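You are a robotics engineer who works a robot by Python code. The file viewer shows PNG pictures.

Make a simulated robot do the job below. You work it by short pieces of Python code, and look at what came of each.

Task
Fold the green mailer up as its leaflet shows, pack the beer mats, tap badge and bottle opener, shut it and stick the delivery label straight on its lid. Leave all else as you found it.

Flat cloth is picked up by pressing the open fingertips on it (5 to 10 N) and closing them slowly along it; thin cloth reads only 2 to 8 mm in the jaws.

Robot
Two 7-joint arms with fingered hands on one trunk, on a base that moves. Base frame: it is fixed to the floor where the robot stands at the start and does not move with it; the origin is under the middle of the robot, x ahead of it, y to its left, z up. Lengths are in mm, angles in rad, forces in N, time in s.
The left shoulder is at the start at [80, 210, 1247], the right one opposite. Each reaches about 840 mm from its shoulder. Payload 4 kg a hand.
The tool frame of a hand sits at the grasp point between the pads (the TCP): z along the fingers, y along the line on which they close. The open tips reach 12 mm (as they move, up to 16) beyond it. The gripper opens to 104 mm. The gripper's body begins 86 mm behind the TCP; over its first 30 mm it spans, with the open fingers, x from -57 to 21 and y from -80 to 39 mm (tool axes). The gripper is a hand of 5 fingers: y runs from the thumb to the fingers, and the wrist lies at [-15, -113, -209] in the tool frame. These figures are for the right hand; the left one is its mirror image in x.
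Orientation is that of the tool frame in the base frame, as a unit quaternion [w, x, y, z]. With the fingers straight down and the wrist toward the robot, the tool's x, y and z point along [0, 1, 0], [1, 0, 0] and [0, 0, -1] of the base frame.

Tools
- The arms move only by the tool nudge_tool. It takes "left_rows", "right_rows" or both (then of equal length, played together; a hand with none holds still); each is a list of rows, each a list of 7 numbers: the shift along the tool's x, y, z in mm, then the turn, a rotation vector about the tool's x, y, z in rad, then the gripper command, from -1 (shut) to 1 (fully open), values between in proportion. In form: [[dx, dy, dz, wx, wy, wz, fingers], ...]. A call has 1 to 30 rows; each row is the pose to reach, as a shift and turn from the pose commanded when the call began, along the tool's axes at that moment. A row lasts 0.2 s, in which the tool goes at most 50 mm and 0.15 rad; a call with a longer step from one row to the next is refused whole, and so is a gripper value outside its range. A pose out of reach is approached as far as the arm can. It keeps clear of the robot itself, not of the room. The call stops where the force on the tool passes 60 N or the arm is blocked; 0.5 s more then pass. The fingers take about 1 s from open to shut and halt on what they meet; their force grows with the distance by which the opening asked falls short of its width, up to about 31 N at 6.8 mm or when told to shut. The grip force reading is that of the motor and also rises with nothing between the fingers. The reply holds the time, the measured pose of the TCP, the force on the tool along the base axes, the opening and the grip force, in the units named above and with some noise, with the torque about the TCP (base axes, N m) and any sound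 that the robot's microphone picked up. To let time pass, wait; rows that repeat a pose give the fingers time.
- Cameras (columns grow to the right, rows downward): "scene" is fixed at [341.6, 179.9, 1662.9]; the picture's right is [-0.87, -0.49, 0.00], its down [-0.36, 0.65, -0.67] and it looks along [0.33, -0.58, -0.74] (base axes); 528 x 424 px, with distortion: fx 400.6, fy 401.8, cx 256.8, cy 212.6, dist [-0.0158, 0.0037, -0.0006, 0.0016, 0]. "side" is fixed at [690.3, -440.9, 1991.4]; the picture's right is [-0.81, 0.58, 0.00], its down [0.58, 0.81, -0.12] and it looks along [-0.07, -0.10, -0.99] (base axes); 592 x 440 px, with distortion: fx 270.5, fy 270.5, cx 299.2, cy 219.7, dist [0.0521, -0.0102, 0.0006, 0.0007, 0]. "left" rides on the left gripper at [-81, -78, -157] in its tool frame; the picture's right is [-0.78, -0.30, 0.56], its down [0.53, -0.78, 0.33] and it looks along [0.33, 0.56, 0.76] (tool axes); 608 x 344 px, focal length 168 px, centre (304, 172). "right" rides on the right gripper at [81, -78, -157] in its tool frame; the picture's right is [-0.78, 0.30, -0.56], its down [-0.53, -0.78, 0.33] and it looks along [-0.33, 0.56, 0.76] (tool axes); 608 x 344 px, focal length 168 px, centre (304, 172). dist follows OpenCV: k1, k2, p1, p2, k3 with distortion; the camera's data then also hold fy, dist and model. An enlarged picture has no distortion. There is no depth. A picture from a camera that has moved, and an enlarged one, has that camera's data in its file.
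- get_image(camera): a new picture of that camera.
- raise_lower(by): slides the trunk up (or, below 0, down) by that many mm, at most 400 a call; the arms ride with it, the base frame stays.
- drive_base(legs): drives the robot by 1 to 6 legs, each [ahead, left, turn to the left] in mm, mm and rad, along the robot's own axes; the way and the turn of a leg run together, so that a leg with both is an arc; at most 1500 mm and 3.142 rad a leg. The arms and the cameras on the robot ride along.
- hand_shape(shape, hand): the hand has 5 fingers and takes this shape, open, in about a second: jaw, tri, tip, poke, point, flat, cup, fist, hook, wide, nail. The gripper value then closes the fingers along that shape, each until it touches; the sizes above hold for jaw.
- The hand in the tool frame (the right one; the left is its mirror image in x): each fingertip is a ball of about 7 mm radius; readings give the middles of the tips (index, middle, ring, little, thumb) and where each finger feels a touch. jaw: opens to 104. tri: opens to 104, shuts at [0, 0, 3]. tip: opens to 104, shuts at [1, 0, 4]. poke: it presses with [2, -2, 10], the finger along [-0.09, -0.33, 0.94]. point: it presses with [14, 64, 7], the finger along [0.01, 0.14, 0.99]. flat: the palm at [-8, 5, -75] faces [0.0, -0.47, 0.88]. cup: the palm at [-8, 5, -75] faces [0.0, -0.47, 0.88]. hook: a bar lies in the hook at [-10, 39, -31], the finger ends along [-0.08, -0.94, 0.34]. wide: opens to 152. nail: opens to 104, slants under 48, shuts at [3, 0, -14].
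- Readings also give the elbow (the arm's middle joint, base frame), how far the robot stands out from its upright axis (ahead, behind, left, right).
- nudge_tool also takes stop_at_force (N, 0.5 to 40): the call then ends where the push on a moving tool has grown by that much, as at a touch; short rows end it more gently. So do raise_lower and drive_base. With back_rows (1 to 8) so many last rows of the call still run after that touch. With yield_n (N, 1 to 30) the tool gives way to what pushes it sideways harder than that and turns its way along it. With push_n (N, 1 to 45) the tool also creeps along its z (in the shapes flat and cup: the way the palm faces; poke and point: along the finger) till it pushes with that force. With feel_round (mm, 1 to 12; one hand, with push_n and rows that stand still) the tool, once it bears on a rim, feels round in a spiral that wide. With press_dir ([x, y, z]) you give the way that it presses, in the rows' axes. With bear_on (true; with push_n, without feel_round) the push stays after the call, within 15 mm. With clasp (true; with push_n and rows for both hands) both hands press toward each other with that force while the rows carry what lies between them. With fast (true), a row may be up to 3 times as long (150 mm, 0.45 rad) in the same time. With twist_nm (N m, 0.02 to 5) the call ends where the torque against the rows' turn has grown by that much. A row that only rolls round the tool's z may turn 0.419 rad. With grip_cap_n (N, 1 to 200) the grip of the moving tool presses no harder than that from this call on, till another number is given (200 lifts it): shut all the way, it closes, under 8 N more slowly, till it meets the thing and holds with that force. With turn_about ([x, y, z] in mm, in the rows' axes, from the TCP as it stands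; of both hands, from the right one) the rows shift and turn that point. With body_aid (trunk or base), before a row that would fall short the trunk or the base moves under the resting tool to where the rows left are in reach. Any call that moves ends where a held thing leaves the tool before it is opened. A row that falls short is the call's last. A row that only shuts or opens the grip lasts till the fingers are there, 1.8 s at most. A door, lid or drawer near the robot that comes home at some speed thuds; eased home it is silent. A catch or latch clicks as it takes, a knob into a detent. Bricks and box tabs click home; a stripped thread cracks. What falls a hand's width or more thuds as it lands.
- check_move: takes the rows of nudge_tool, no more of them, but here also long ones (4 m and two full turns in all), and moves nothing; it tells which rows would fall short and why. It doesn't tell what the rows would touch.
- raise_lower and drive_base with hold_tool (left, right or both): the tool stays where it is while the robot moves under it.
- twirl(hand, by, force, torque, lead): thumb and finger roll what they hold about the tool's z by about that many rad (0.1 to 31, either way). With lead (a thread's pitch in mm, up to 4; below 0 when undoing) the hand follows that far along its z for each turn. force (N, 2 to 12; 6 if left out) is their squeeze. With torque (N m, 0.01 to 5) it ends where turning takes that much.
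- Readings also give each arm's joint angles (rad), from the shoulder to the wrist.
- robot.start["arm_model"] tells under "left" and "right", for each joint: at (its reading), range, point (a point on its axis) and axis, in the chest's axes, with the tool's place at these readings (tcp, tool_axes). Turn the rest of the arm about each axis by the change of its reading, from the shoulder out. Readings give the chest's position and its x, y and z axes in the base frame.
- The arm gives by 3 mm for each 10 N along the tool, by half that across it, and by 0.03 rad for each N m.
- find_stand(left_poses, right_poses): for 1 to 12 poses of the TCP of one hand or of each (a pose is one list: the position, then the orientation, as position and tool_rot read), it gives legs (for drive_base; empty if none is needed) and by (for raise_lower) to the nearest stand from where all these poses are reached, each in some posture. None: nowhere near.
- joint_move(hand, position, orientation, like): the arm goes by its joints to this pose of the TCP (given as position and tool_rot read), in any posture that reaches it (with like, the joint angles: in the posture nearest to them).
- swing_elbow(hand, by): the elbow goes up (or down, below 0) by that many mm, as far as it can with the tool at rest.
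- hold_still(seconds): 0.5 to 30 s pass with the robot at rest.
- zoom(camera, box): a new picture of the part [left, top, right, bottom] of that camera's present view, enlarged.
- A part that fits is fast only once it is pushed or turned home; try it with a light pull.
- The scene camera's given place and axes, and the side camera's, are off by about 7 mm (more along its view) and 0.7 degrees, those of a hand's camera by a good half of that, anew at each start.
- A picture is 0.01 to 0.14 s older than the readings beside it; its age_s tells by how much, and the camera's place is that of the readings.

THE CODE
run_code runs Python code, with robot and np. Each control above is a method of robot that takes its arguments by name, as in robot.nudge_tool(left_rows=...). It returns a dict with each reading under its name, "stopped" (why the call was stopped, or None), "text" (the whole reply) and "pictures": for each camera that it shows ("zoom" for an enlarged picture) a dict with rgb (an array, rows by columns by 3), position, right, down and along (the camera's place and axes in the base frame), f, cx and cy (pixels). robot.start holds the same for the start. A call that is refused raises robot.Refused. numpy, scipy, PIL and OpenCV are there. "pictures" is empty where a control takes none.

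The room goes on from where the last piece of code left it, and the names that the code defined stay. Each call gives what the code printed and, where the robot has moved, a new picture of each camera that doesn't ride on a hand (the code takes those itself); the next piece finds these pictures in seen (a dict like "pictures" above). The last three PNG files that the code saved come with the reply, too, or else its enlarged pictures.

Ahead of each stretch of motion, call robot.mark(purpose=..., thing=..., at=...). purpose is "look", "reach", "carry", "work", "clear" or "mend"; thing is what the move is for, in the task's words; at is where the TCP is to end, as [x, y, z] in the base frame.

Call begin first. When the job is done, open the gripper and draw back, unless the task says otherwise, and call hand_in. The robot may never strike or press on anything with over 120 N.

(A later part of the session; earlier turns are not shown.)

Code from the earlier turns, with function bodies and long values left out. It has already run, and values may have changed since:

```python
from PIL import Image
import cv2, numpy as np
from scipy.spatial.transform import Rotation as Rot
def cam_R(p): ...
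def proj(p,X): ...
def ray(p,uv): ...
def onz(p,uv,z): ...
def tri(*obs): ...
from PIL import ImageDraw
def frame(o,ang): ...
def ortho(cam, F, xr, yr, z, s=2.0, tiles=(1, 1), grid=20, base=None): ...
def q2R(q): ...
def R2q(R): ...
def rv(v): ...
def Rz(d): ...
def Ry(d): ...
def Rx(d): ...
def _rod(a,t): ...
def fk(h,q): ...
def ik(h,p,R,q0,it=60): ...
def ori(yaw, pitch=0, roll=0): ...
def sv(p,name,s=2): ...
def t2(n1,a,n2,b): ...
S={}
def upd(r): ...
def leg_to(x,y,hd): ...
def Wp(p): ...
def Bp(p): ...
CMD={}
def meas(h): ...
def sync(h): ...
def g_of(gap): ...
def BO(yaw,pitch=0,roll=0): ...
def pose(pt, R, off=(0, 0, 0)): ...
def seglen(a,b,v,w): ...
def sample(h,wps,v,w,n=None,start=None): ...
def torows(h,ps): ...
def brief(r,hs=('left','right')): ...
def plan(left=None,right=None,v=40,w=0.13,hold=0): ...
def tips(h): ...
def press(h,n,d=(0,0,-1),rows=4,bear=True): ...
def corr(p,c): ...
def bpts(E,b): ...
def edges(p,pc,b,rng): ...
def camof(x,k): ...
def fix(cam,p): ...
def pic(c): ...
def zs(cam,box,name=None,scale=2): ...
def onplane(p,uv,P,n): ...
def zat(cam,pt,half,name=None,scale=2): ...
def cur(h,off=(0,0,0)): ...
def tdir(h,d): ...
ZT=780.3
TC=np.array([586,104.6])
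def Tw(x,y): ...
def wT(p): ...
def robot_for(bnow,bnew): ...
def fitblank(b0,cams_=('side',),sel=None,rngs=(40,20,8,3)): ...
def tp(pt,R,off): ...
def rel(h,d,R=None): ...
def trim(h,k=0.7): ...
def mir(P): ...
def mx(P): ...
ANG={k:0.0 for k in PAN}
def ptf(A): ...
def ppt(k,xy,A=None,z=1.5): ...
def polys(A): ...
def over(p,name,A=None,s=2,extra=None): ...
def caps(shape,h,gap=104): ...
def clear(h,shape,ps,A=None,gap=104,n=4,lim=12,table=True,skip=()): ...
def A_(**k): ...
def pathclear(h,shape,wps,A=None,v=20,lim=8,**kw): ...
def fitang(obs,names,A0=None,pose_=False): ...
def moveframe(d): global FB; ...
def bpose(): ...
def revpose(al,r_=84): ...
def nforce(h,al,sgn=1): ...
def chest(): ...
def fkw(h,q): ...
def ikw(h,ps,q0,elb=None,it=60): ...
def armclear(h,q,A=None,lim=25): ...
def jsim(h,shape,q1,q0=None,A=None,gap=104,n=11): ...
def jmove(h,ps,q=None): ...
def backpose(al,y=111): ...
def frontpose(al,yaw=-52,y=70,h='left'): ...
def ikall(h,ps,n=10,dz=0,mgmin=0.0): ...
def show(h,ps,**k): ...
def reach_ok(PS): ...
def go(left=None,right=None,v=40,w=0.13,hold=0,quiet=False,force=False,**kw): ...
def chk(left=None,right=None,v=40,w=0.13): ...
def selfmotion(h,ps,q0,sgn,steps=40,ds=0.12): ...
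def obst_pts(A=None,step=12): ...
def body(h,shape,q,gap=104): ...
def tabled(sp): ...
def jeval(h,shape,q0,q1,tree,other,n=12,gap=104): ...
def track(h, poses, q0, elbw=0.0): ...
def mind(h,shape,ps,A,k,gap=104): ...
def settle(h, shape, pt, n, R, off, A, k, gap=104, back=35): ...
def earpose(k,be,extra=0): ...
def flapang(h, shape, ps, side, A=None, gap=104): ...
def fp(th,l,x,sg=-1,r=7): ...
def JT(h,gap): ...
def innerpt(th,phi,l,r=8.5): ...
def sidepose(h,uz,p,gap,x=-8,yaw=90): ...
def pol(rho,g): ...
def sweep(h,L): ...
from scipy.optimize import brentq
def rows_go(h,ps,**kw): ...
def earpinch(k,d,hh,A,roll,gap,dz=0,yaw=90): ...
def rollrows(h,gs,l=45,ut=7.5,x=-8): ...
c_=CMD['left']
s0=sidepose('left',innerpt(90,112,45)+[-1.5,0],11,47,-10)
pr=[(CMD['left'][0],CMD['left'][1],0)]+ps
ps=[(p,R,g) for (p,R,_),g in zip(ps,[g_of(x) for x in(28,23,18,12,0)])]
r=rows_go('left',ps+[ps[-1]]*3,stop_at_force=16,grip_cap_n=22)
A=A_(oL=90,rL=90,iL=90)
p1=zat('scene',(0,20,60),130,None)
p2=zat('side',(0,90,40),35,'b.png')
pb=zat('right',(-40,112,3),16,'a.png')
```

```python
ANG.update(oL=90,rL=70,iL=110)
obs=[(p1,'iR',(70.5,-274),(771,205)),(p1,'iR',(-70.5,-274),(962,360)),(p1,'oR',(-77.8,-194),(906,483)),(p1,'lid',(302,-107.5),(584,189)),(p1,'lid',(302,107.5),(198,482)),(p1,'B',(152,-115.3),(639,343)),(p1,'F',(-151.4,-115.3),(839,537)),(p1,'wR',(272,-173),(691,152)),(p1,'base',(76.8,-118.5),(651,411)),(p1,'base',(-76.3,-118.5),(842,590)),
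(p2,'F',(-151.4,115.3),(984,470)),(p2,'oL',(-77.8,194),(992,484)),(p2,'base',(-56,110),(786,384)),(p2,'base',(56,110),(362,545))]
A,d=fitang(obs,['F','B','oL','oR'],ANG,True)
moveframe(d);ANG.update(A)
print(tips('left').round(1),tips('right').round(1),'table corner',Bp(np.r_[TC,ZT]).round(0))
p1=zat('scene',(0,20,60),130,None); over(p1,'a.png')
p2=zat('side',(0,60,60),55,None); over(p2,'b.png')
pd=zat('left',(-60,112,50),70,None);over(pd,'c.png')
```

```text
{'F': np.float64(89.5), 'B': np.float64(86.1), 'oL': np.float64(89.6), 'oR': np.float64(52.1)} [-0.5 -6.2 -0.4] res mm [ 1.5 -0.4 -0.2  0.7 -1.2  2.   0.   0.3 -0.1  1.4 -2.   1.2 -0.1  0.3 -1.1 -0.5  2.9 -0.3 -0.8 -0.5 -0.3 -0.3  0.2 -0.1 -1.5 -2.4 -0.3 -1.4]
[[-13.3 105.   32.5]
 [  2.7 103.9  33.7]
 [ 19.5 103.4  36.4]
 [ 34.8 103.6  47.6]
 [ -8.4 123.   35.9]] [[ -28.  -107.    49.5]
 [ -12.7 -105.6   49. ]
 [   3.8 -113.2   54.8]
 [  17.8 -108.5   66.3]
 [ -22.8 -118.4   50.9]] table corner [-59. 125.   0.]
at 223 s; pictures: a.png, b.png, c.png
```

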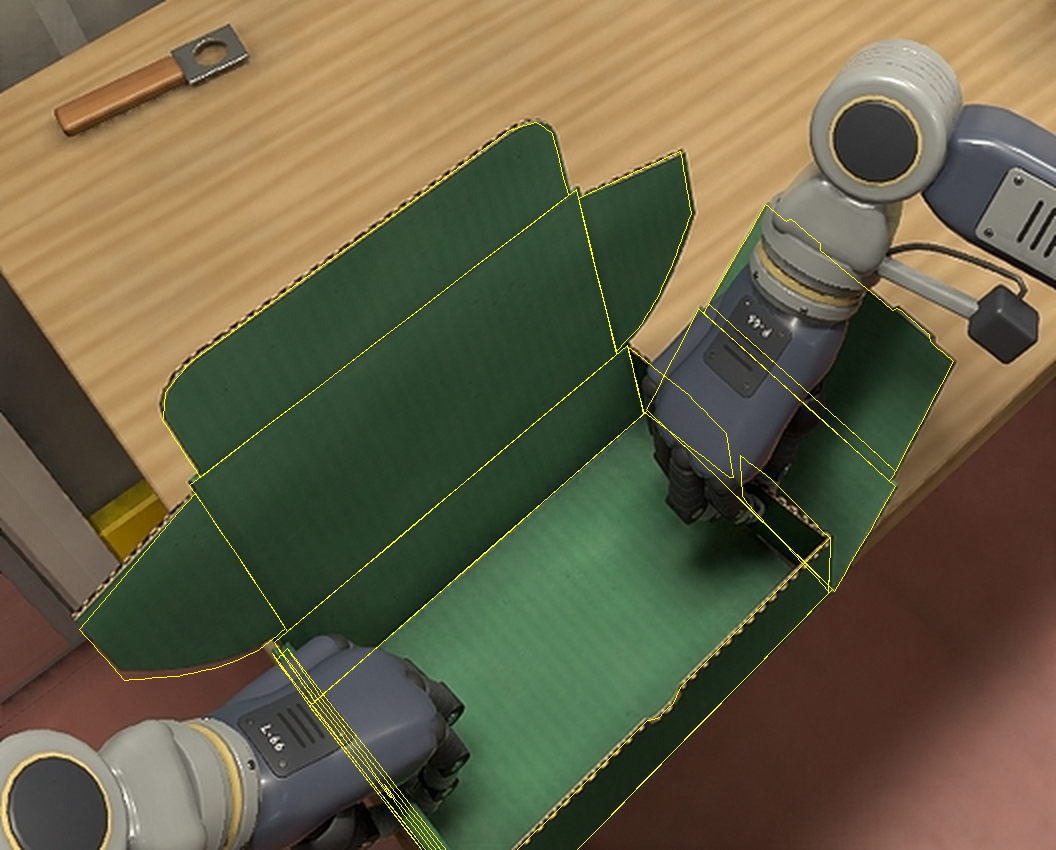

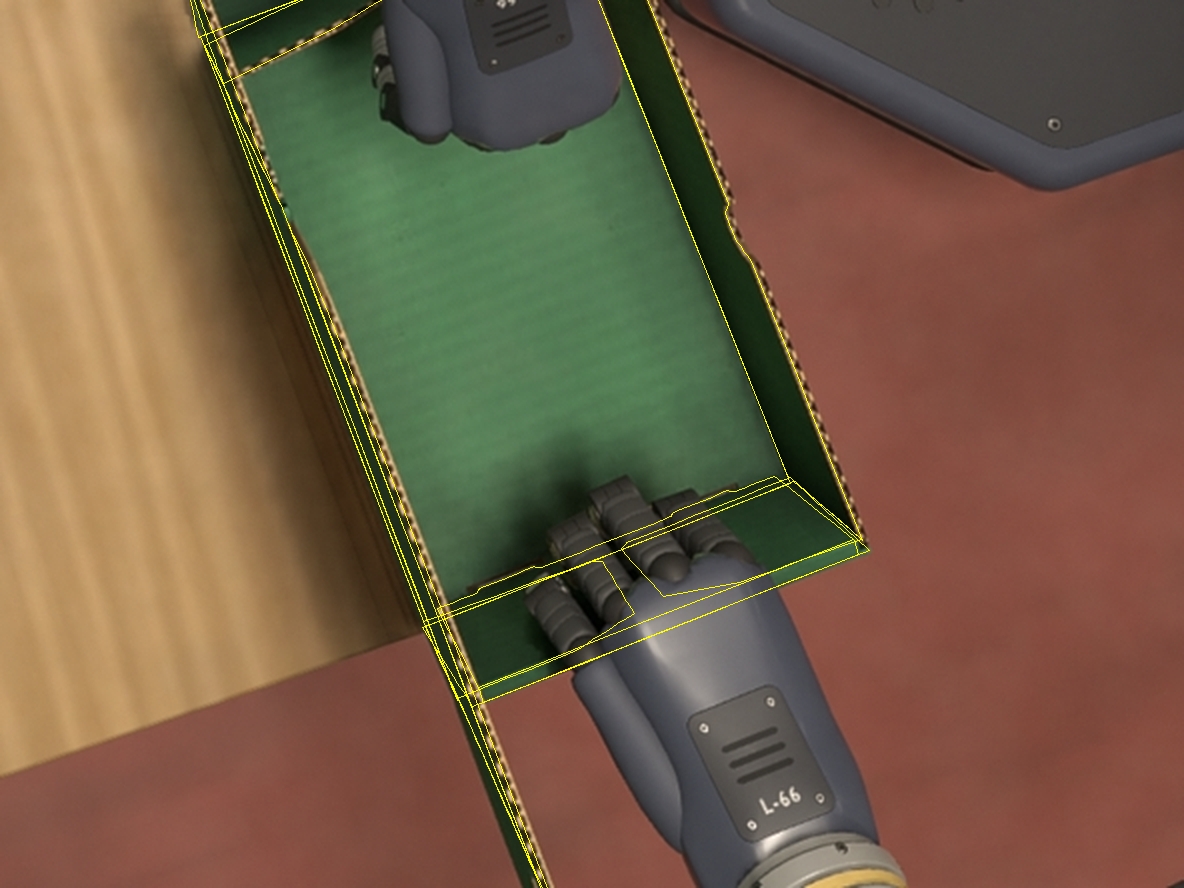

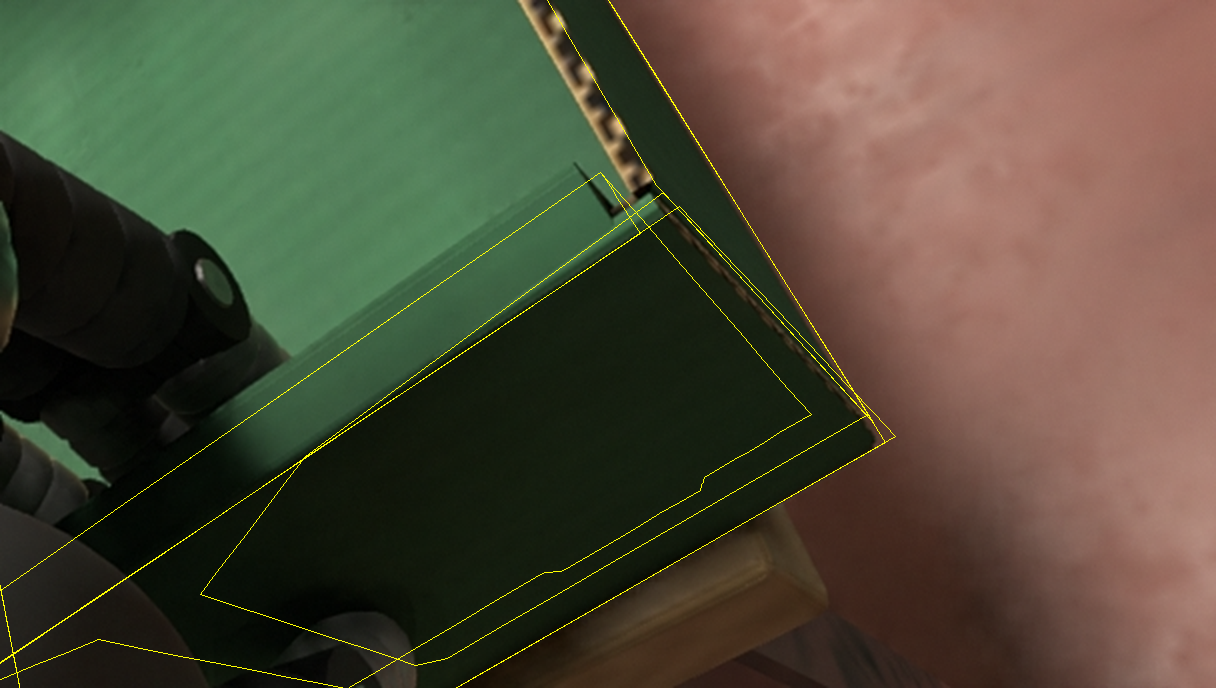

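```python
IDX=np.array([7.0,1.0,3.0])
def handgap(h,ps,q,oq,gap=0,ogap=8):
    o='left' if h=='right' else 'right'
    a=body(h,'jaw',q,gap)[0];b=body(o,'jaw',oq,ogap)[0]
    return (np.linalg.norm(a[:,None,:3]-b[None,:,:3],axis=2)-a[:,3:4]-b[None,:,3]).min()
c_=CMD['right']
for yaw,pit in((20,20),(35,20),(30,30),(45,15)):
    tg=pose((-50,112.3,94),BO(yaw,pit),IDX)
    wr=[(c_[0],c_[1],g_of(20)),(*rel('right',(-5,4,52)),g_of(20)),(*pose((-50,0,118),BO((90+yaw)/2,pit/2),IDX),-0.9),(*pose((-52,95,108),BO(yaw,pit),IDX),-1),(*tg,-1)]
    ps_=sample('right',wr,30,0.13);tr=track('right',ps_,S['right_joint angles'])
    print(yaw,pit,'gap',[round(handgap('right',x_,t_[0],S['left_joint angles'])) for x_,t_ in list(zip(ps_,tr))[-4:]],'margin',round(min(t_[2] for t_ in tr),2),tr[-1][3].round(0),clear('right','jaw',tg,gap=0,lim=15),armclear('right',tr[-1][0]))
    chk(right=wr)
```

```text
20 20 gap [25, 14, 8, -3] margin 0.38 [-310. -223.  124.] rL:7(th2) iL:7(th2) oL:13(idx2) eFL:14(th2) 
OK
35 20 gap [32, 16, 4, -10] margin 0.38 [-325. -238.  119.] rL:8(th2) iL:8(th2) oL:12(idx2) eFL:14(th2) 
OK
30 30 gap [28, 15, 6, -2] margin 0.38 [-380. -233.  104.] rL:6(th2) iL:6(th2) oL:12(th2) eFL:13(th2) 
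OK
45 15 gap [40, 19, 1, -18] margin 0.38 [-294. -247.  133.] rL:8(idx2) iL:8(th2) oL:12(idx2) 
OK
at 223 s; pictures: scene, side
```

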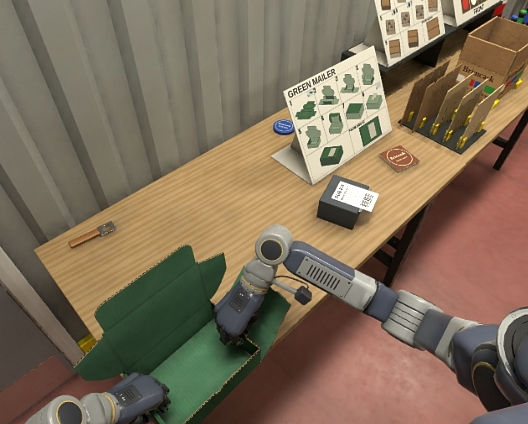

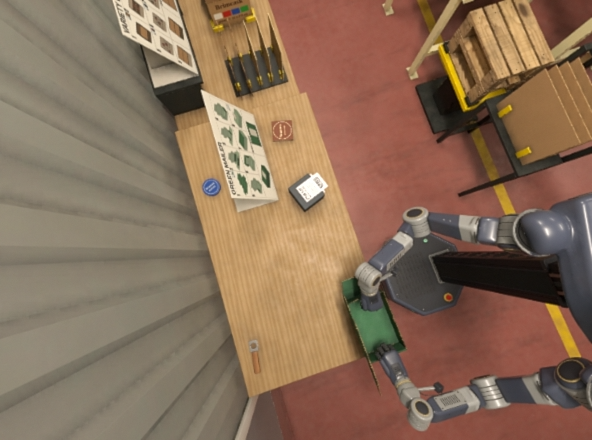

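```python
def mk(yaw,pit,x):
    tg=pose((x,112.3,94),BO(yaw,pit),IDX)
    return [(c_[0],c_[1],g_of(20)),(*rel('right',(-5,4,52)),g_of(20)),(*pose((-55,0,118),BO((90+yaw)/2,pit/2),IDX),-0.9),(*pose((x-4,95,108),BO(yaw,pit),IDX),-1),(*tg,-1)]
for yaw,pit,x in((20,32,-56),(28,36,-56),(15,30,-56),(35,40,-56)):
    wr=mk(yaw,pit,x)
    ps_=sample('right',wr,30,0.13);tr=track('right',ps_,S['right_joint angles'])
    print(yaw,pit,'gap',[round(handgap('right',x_,t_[0],S['left_joint angles'])) for x_,t_ in list(zip(ps_,tr))[-4:]],'margin',round(tr[-1][2],2),tr[-1][3].round(0),clear('right','jaw',wr[-1],gap=0,lim=15),armclear('right',tr[-1][0]))
    a=body('right','jaw',tr[-1][0],0)[0];b=body('left','jaw',S['left_joint angles'],8)[0]
    D=np.linalg.norm(a[:,None,:3]-b[None,:,:3],axis=2)-a[:,3:4]-b[None,:,3];i,j=np.unravel_index(D.argmin(),D.shape);print('   ',Bp(a[i,:3]).round(0),a[i,3],Bp(b[j,:3]).round(0),b[j,3])
    chk(right=wr)
```

```text
20 32 gap [30, 20, 15, 9] margin 0.79 [-373. -230.  105.] rL:6(th2) iL:6(th2) eFL:12(th2) oL:12(th2) 
    [-51.  95. 118.] 8.0 [-19.  96. 121.] 15.0
OK
28 36 gap [33, 21, 14, 6] margin 0.77 [-414. -232.  100.] iL:5(th2) rL:6(th2) eFL:12(th2) oL:12(th2) 
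    [-38.  82. 106.] 7.0 [-17.  88. 104.] 9.0
OK
15 30 gap [28, 19, 15, 10] margin 0.82 [-349. -223.  110.] rL:6(th2) iL:6(th2) F:12(th2) eFL:12(th2) 
    [-51.  95. 128.] 8.0 [-19.  96. 121.] 15.0
OK
35 40 gap [33, 21, 12, 3] margin 0.78 [-445. -223.   99.] iL:5(th2) rL:6(th2) eFL:11(th2) oL:11(th2) 
    [-36.  84. 106.] 7.0 [-17.  88. 104.] 9.0
OK
at 223 s; pictures: scene, side
```

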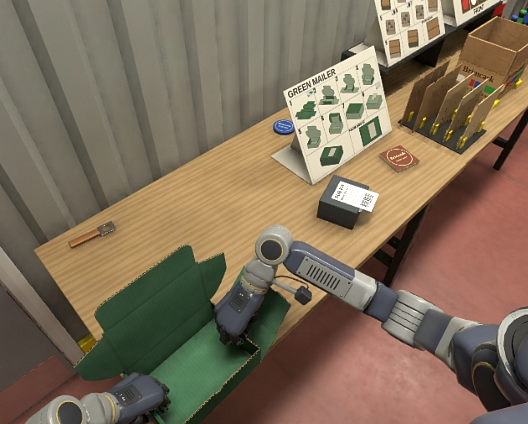

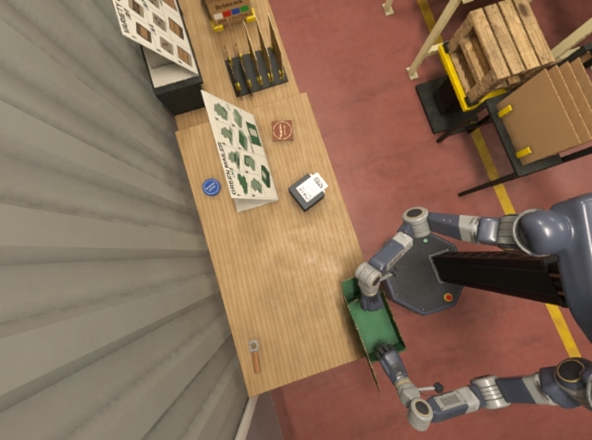

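```python
wr=mk(17,30,-56)
robot.mark(purpose='reach',thing='ridge of the left side wall',at=[float(v) for v in wr[-1][0]])
go(right=wr[:1],quiet=True,grip_cap_n=200)
r=go(right=wr[1:],v=32)
print(r['stopped'],tips('right').round(1),S['right_fingertips'],tips('left').round(1))
p1=zat('scene',(-50,110,80),30,'a.png')
pd=zat('left',(-56,112,80),60,'b.png')
pe=zat('right',(-56,112,80),40,'c.png')
```

```text
right B [-54.5 104.9  95.5] err [ 1.7  0.  -0.6] rot err 0.005 F [-0.   0.8 -1. ] gap 0.0 gf 30.9 elb [-360. -221.  108.]
  > left_touch: [[-7.1, 7.4, 3.1], [10.9, 6.8, 1.5], [24.9, 6.4, -0.1], -, [1.0, -2.4, 1.3]]
  > right joints allow a turn about the tool's z of: [2.793, -4.538]
None [[-49.6 113.6  94.4]
 [-46.3  96.4  94.8]
 [-43.3  79.8  98.3]
 [-42.7  64.3 108.8]
 [-51.5 105.   97.4]] [[6.9, 5.7, 4.6], [-10.6, 4.3, 3.3], [-27.3, 4.4, -0.7], [-42.3, 6.3, -11.8], [-0.8, 3.5, -0.2]] [[-15.2 106.1  32. ]
 [  2.7 105.   33.3]
 [ 18.4 106.   37.4]
 [ 33.5 106.4  47.5]
 [ -8.4 124.1  35.4]]
at 227 s; pictures: scene, side, a.png, b.png, c.png
```

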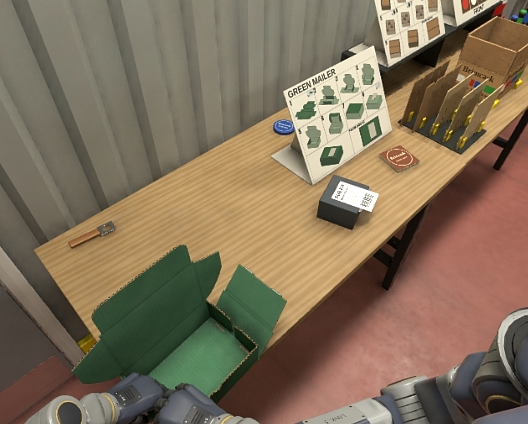

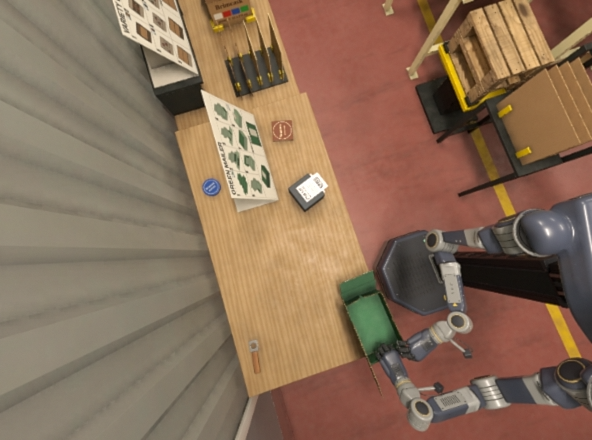

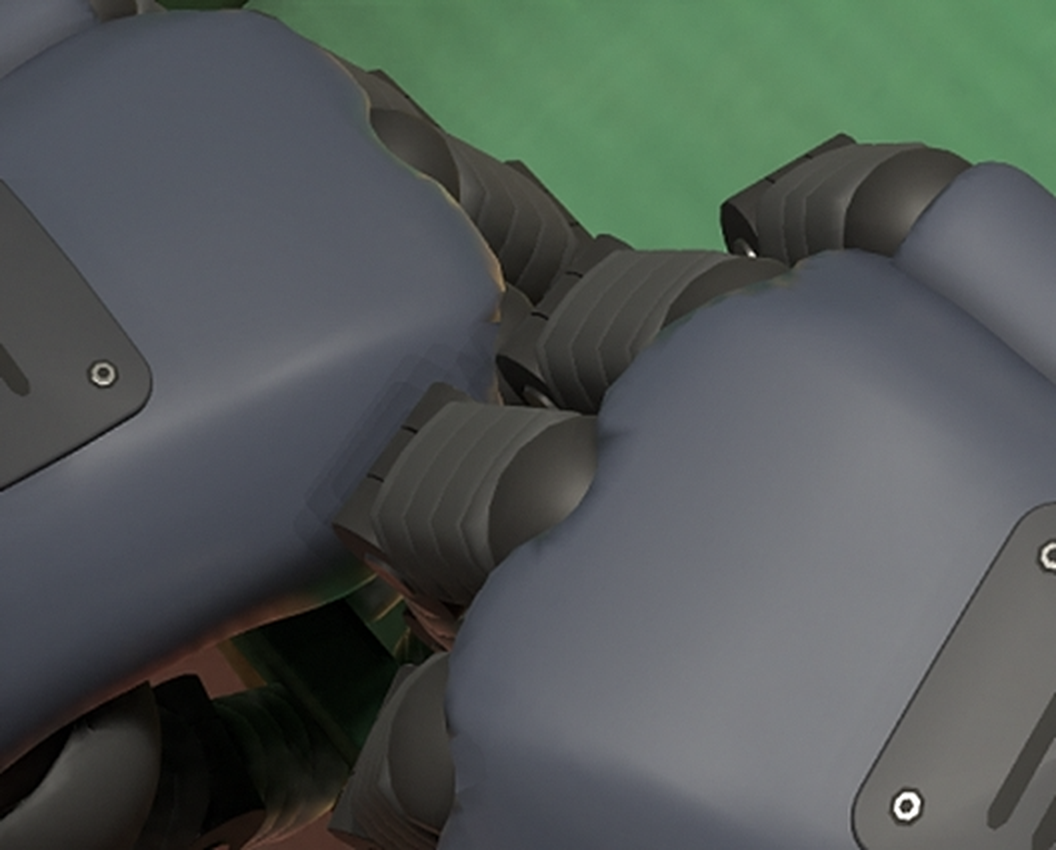

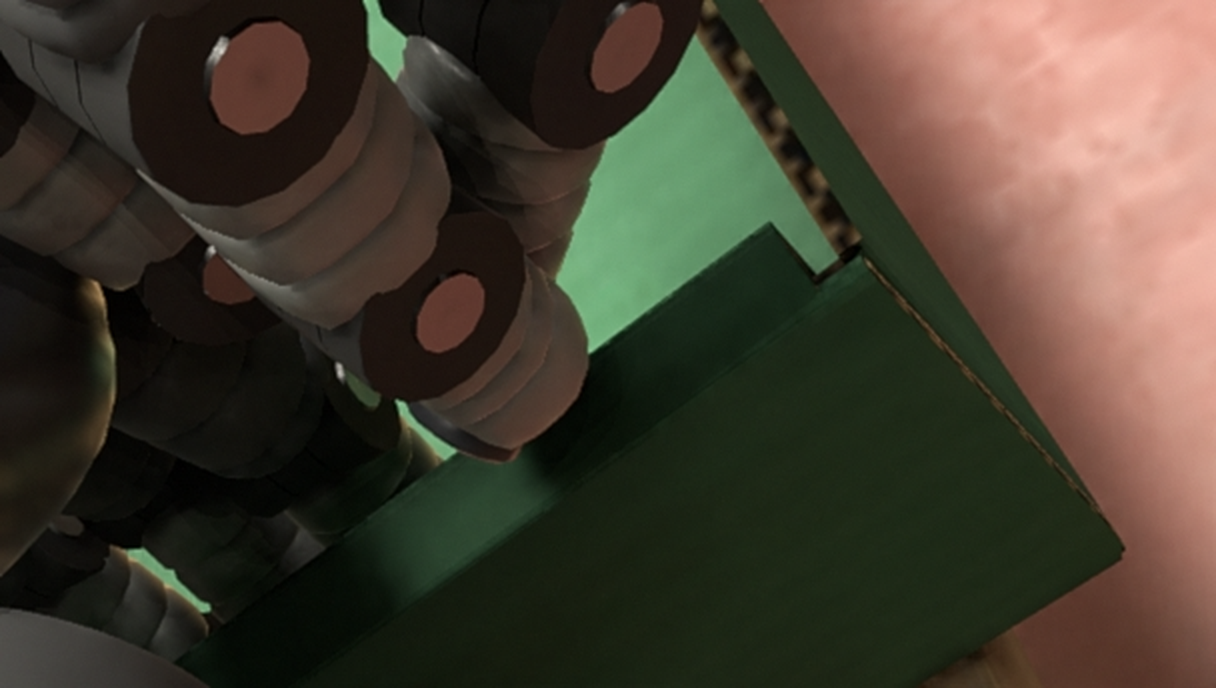

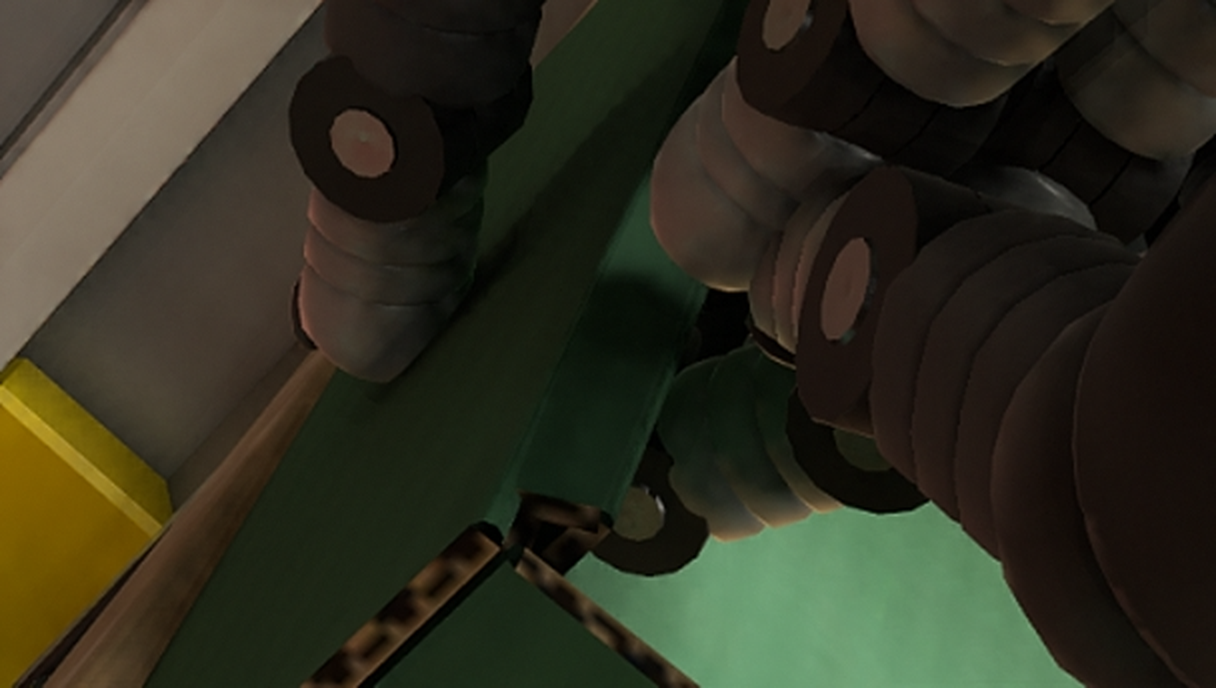

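```python
def mark_pts(p,pts,name,s=2):
    im=Image.fromarray(p['rgb']);im=im.resize((im.width*s,im.height*s),Image.LANCZOS);d=ImageDraw.Draw(im)
    for q,c in pts:
        u=(proj(p,Wp(q))[0]+.5)*s-.5;d.ellipse([u[0]-3,u[1]-3,u[0]+3,u[1]+3],fill=c)
    im.save(name)
t=tips('right')[0]
pts=[(t,'red'),(t-[0,0,7],'orange'),((t[0],t[1],80),'yellow')]+[((-73.5,y,z),'cyan') for y,z in((110,81),(120,77),(118.5,78.3))]+[((-77.8,120,77),'white'),((-77.8,117,77),'white')]
mark_pts(pe,pts,'a.png');mark_pts(pd,pts,'b.png')
print(Bp(tri([(pd,(772/2,224/2)),(pe,(612/2,517/2))])) if 0 else '')
```

```text
at 227 s; pictures: a.png, b.png
```

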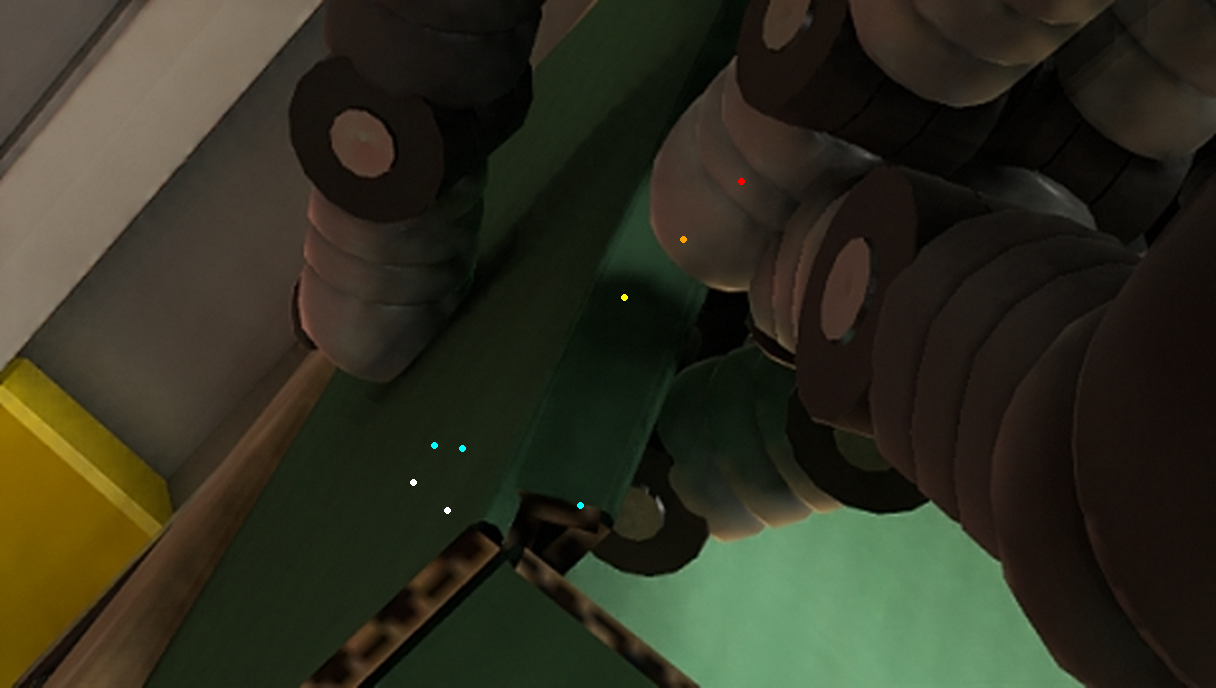

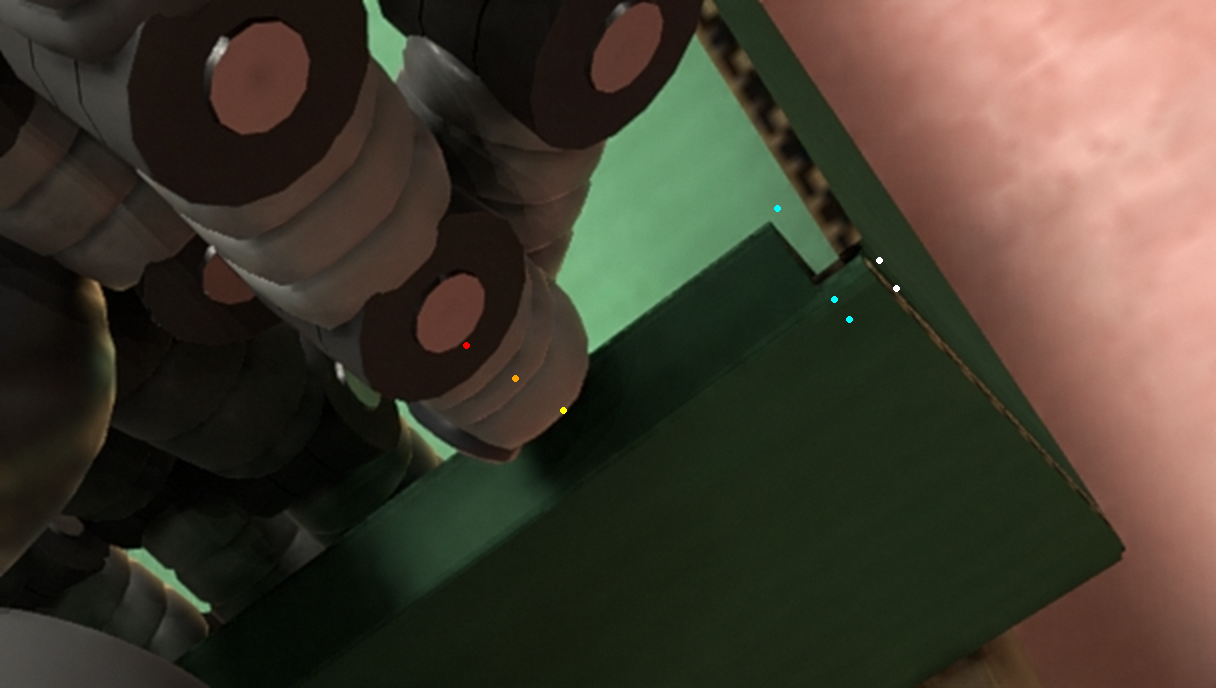

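```python
def sounds(r): return [l for l in r['text'].split('\n') if not l.startswith(('left','right','chest','trunk','robot x','stands','t:'))]
tg=rel('right',(-2,-3.7,-4))
robot.mark(purpose='work',thing='ridge of the left side wall',at=[float(v) for v in tg[0]-[0,0,6]])
go(right=[tg],v=10,quiet=True)
r=upd(robot.nudge_tool(left_rows=[[0,0,0,0,0,0,-1]],grip_cap_n=8));print(sounds(r))
r=press('right',24,rows=6,bear=True)
print(sounds(r),tips('right').round(1),tips('left').round(1),S['left_force'],S['left_grasp_force'],S['left_finger_gap'])
pe=zat('right',(-56,112,80),40,'a.png')
pd=zat('left',(-56,112,80),60,'b.png')
p2=zat('side',(0,90,40),35,'c.png')
```

```text
[]
right B [-59.6 102.1  85.7] err [-1.4  0.9 -6.4] rot err 0.029 F [-5.4 -1.6 21.5] gap 0.0 gf 5.7 elb [-384. -227.  106.]
  > left_mean force: [1.12, -1.9, 3.3]
  > left_touch: [[-6.4, 6.1, 4.2], [9.5, 6.2, 3.4], -, -, [0.4, -3.0, 1.1]]
  > right_mean force: [-3.29, -0.38, 14.65]
  > right_still pressing with: 24
  > right_touch: [[4.5, 7.2, 9.6], -, -, -, -]
  > right joints allow a turn about the tool's z of: [2.793, -4.712]
  > heard: click, click
['heard: click, click'] [[-54.4 110.7  85.9]
 [-50.6  93.4  83.8]
 [-52.2  76.6  84.8]
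 [-51.8  60.9  96.2]
 [-59.  101.1  84. ]] [[-14.7 104.8  29.6]
 [  1.  104.7  30.3]
 [ 18.1 102.2  34.1]
 [ 33.5 105.2  47.2]
 [ -9.5 125.8  31.1]] [1.6, -1.6, 2.1] 8.1 10.2
at 230 s; pictures: scene, side, a.png, b.png, c.png
```

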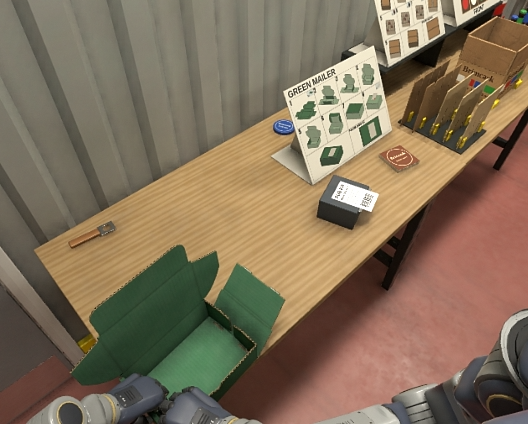

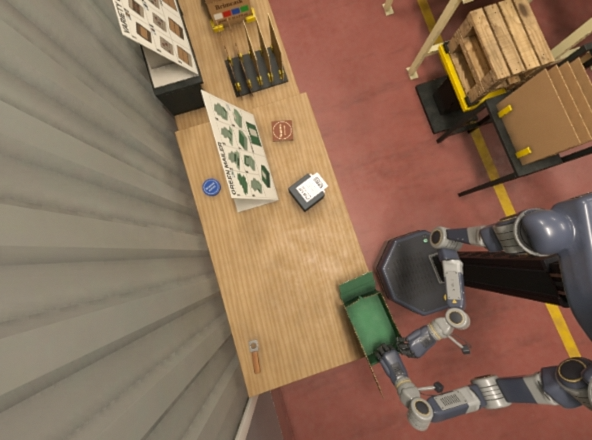

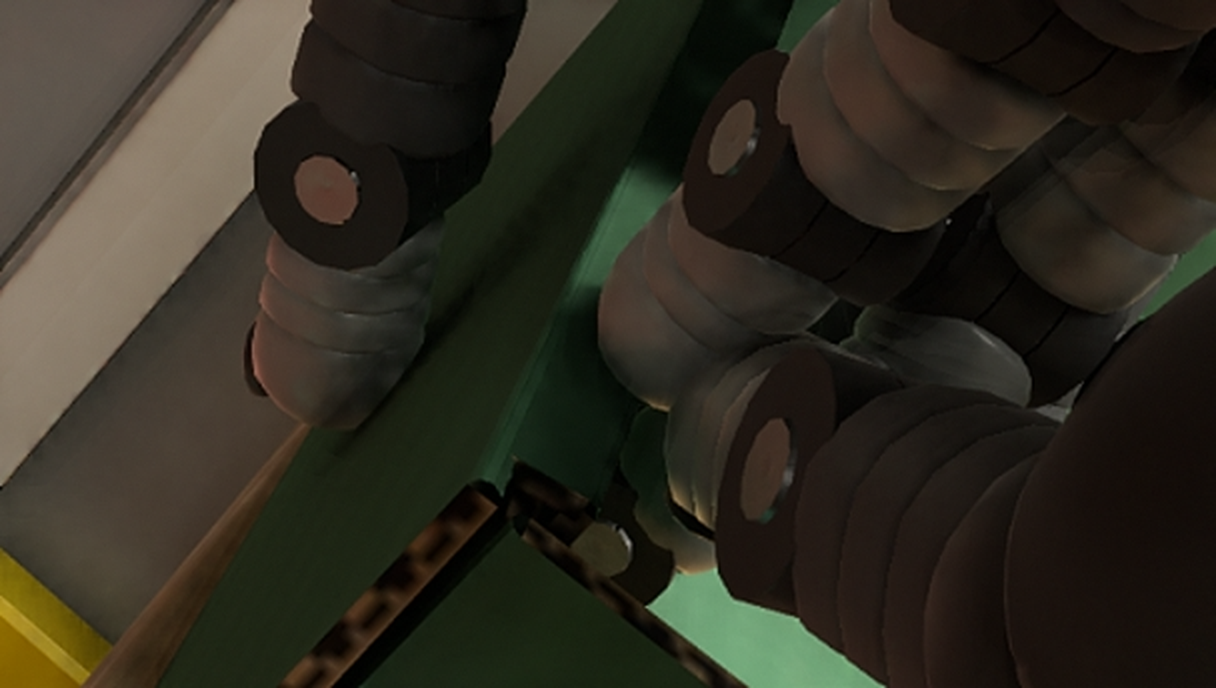

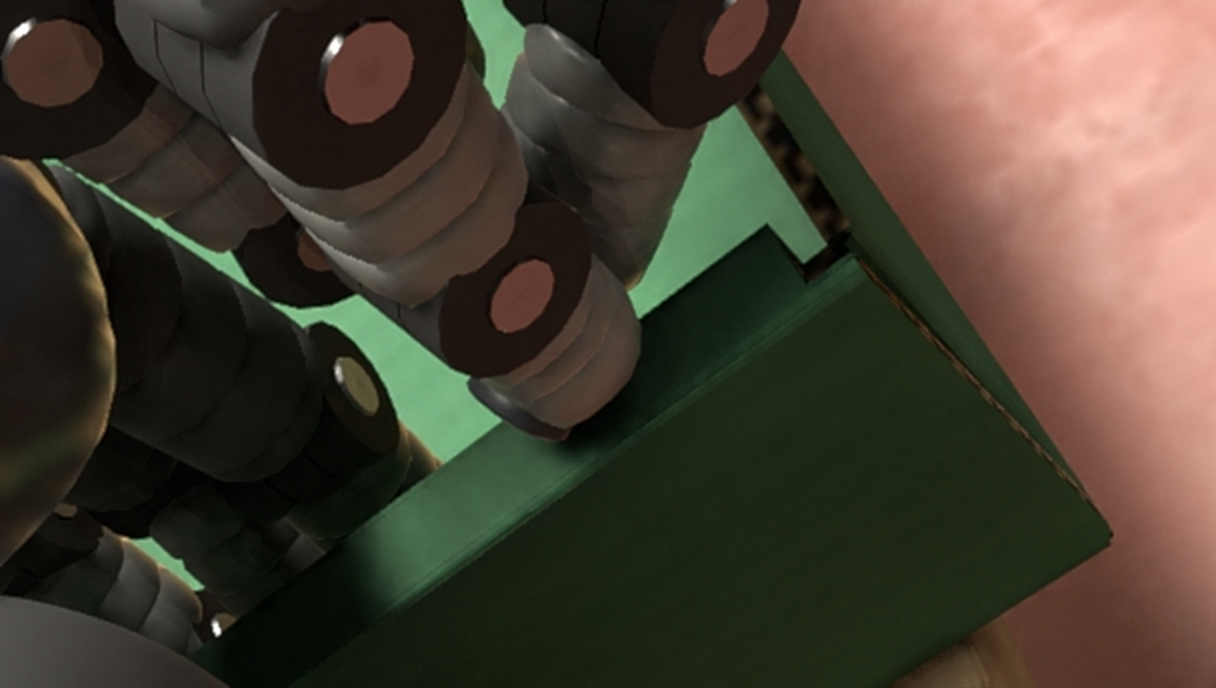

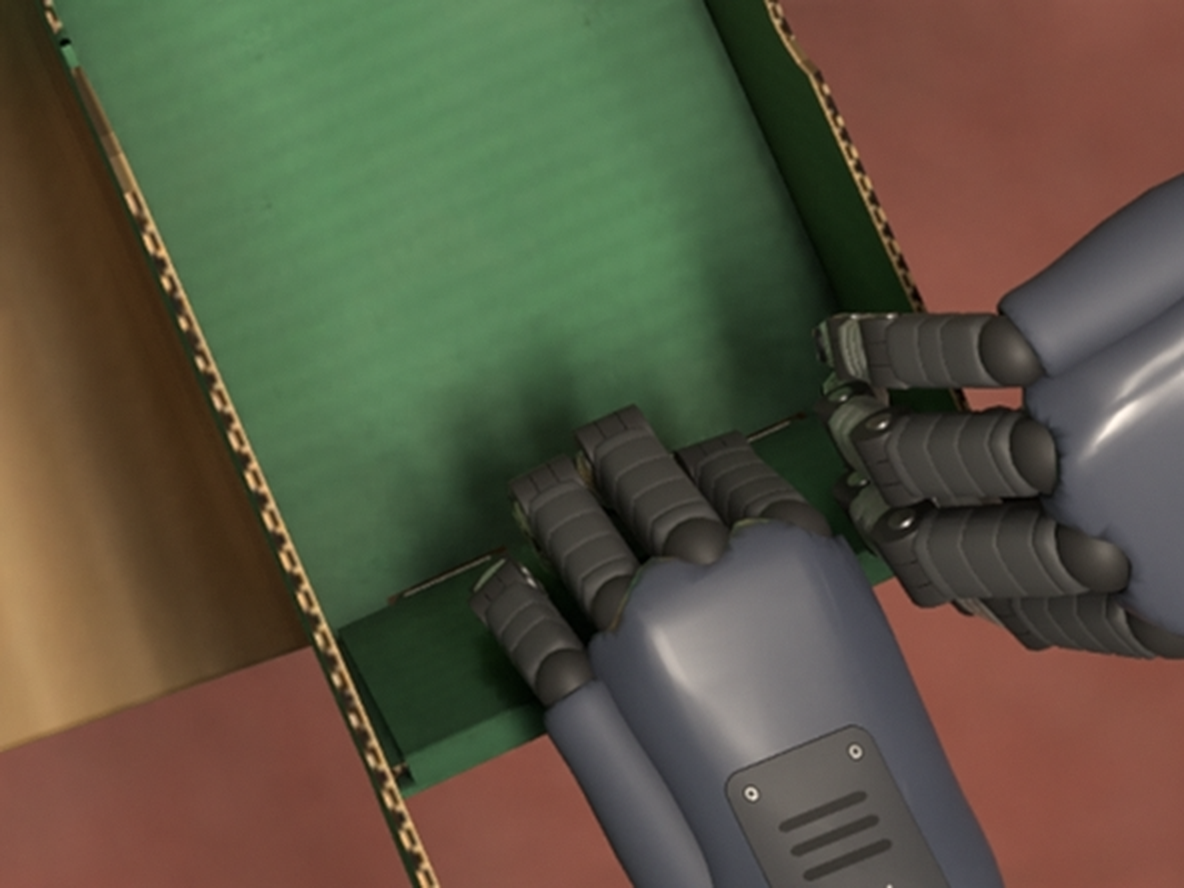

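```python
ANG.update(oL=90,rL=90,iL=90,F=89.5,B=87)
PRN=np.array([[445,-577],[567,-577],[567,-712],[445,-712]]);print([Bp(np.r_[q,ZT]).round(0) for q in PRN])
R1=[(innerpt(52,0,50)+[22,-8],58,54,-10,78),(innerpt(52,0,50),58,54,-10,78),(innerpt(70,10,49),56,54,-9,84),(innerpt(88,20,48),52,54,-8,90),(innerpt(90,60,46),43,54,-8,90),(innerpt(90,90,45),28,52,-8,90),(innerpt(90,112,45)+[-1,0],12,47,-8,90)]
wR1=sweep('right',R1)
w0=[(*rel('right',(-6,-6,25)),-1),(*pose((-45,-60,165),BO(45,30)),-0.6),(*pose((-25,-225,170),BO(70,42)),g_of(54)),sidepose('right',(135,130),54,54,-14,76)]
ps_=sample('right',w0+wR1,25,0.13);tr=track('right',ps_,S['right_joint angles'])
for x_,t_ in list(zip(ps_,tr))[::2]:
    g=(x_[2]+1)*52
    print(Bp(x_[0]+x_[1]@JT('right',g)).round(0),round(g),clear('right','jaw',x_,gap=g,lim=14,n=3),'|',round(t_[1],1),round(t_[2],2),'wrist',Bp(x_[0]+x_[1]@np.array([-15,-113,-209])).round(0),armclear('right',t_[0]))
chk(right=w0+wR1)
```

```text
[array([ -19., -570.,    0.]), array([  99., -539.,    0.]), array([ 134., -669.,    0.]), array([  16., -701.,    0.])]
[-55. 100. 103.] 0  | 0.0 0.77 wrist [-252.   24.  227.] 
[-49.  58. 123.] 6  | 0.0 0.6 wrist [-236.  -44.  246.] 
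[-42.  16. 142.] 12  | 0.0 0.5 wrist [-215. -113.  263.] 
[-36. -26. 161.] 18  | 0.0 0.49 wrist [-191. -180.  280.] 
[-30. -69. 173.] 25  | 0.0 0.57 wrist [-167. -247.  284.] 
[ -24. -113.  178.] 35  | 0.0 0.59 wrist [-143. -316.  273.] 
[ -19. -156.  184.] 45  | 0.0 0.44 wrist [-116. -381.  261.] 
[ -16. -200.  189.] 54  | 0.0 0.3 wrist [ -87. -442.  247.] 
[ -15. -232.  154.] 54  | 0.0 0.23 wrist [ -73. -483.  181.] 
[ -13. -245.  117.] 54  | 0.0 0.17 wrist [ -58. -500.  117.] 
[ -10. -213.   99.] 54 iR:5(idx2) | 0.0 0.22 wrist [ -49. -468.   87.] 
[  -9. -170.  122.] 54 iR:13(lit1) | 0.0 0.28 wrist [ -25. -428.  118.] 
[  -8. -121.  131.] 54 iR:-14(th0) rR:3(th2) oR:8(th2) | 0.0 0.34 wrist [   3. -379.  143.] 
[ -8. -78. 110.] 54 iR:0(flange) eFR:3(th2) eBR:10(th2) | 0.0 0.5 wrist [   7. -328.  175.] 
[ -8. -68.  89.] 52 eFR:-1(th2) eBR:9(th2) iR:9(flange) | 0.0 0.6 wrist [   7. -293.  214.] 
[ -8. -67.  72.] 47 eFR:-2(th2) eBR:8(th2) | 0.0 0.65 wrist [   7. -251.  250.] 
OK
at 230 s; pictures: scene, side
```

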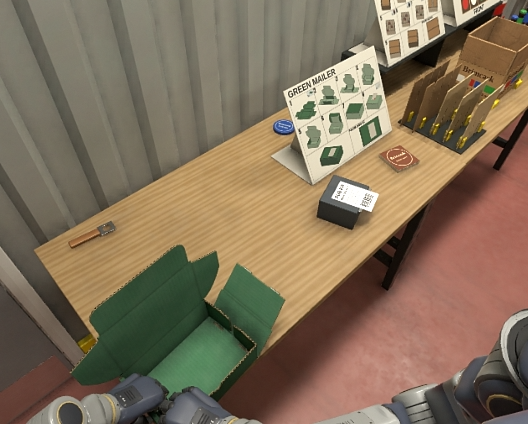

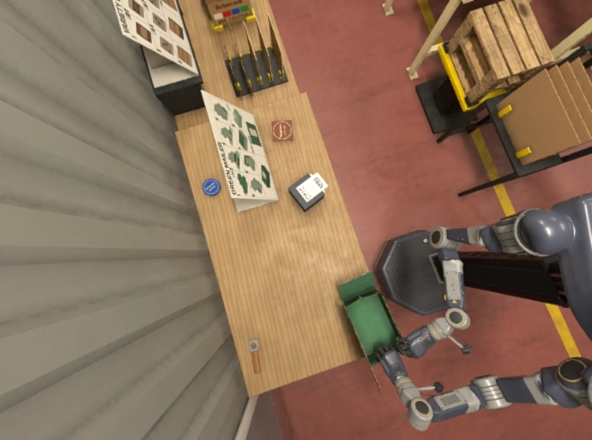

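```python
robot.mark(purpose='reach',thing='right inner side wall of the mailer',at=[float(v) for v in wR1[0][0]])
upd(robot.nudge_tool(left_rows=[[0,0,0,0,0,0,-1]],grip_cap_n=26))
go(right=w0+wR1[:1],v=40)
trim('right',0.9)
print(tips('right').round(0),S['left_force'],S['left_grasp_force'])
p1=zat('scene',(0,-40,60),130,None); over(p1,'a.png')
p2=zat('side',(0,-40,60),65,None); over(p2,'b.png')
p3=pic('left');over(p3,'c.png')
```

```text
right B [ -13.3 -250.7   58.6] err [ 1.1 -1.4 -7.1] rot err 0.006 F [ 0.3 -0.  -0.1] gap 52.3 gf 0.1 elb [-297. -335.  163.]
  > left_touch: [[-5.1, 5.8, 3.7], [11.9, 4.7, 1.4], [27.0, 4.9, -1.1], [43.5, 4.5, -12.0], [0.6, -3.2, 1.7]]
  > right joints allow a turn about the tool's z of: [4.538, -0.175]
[[ -15. -229.   85.]
 [   1. -233.   85.]
 [  18. -237.   88.]
 [  30. -251.   96.]
 [ -16. -266.   28.]] [-0.3, -0.8, 3.3] 26.1
at 234 s; pictures: scene, side, a.png, b.png, c.png
```

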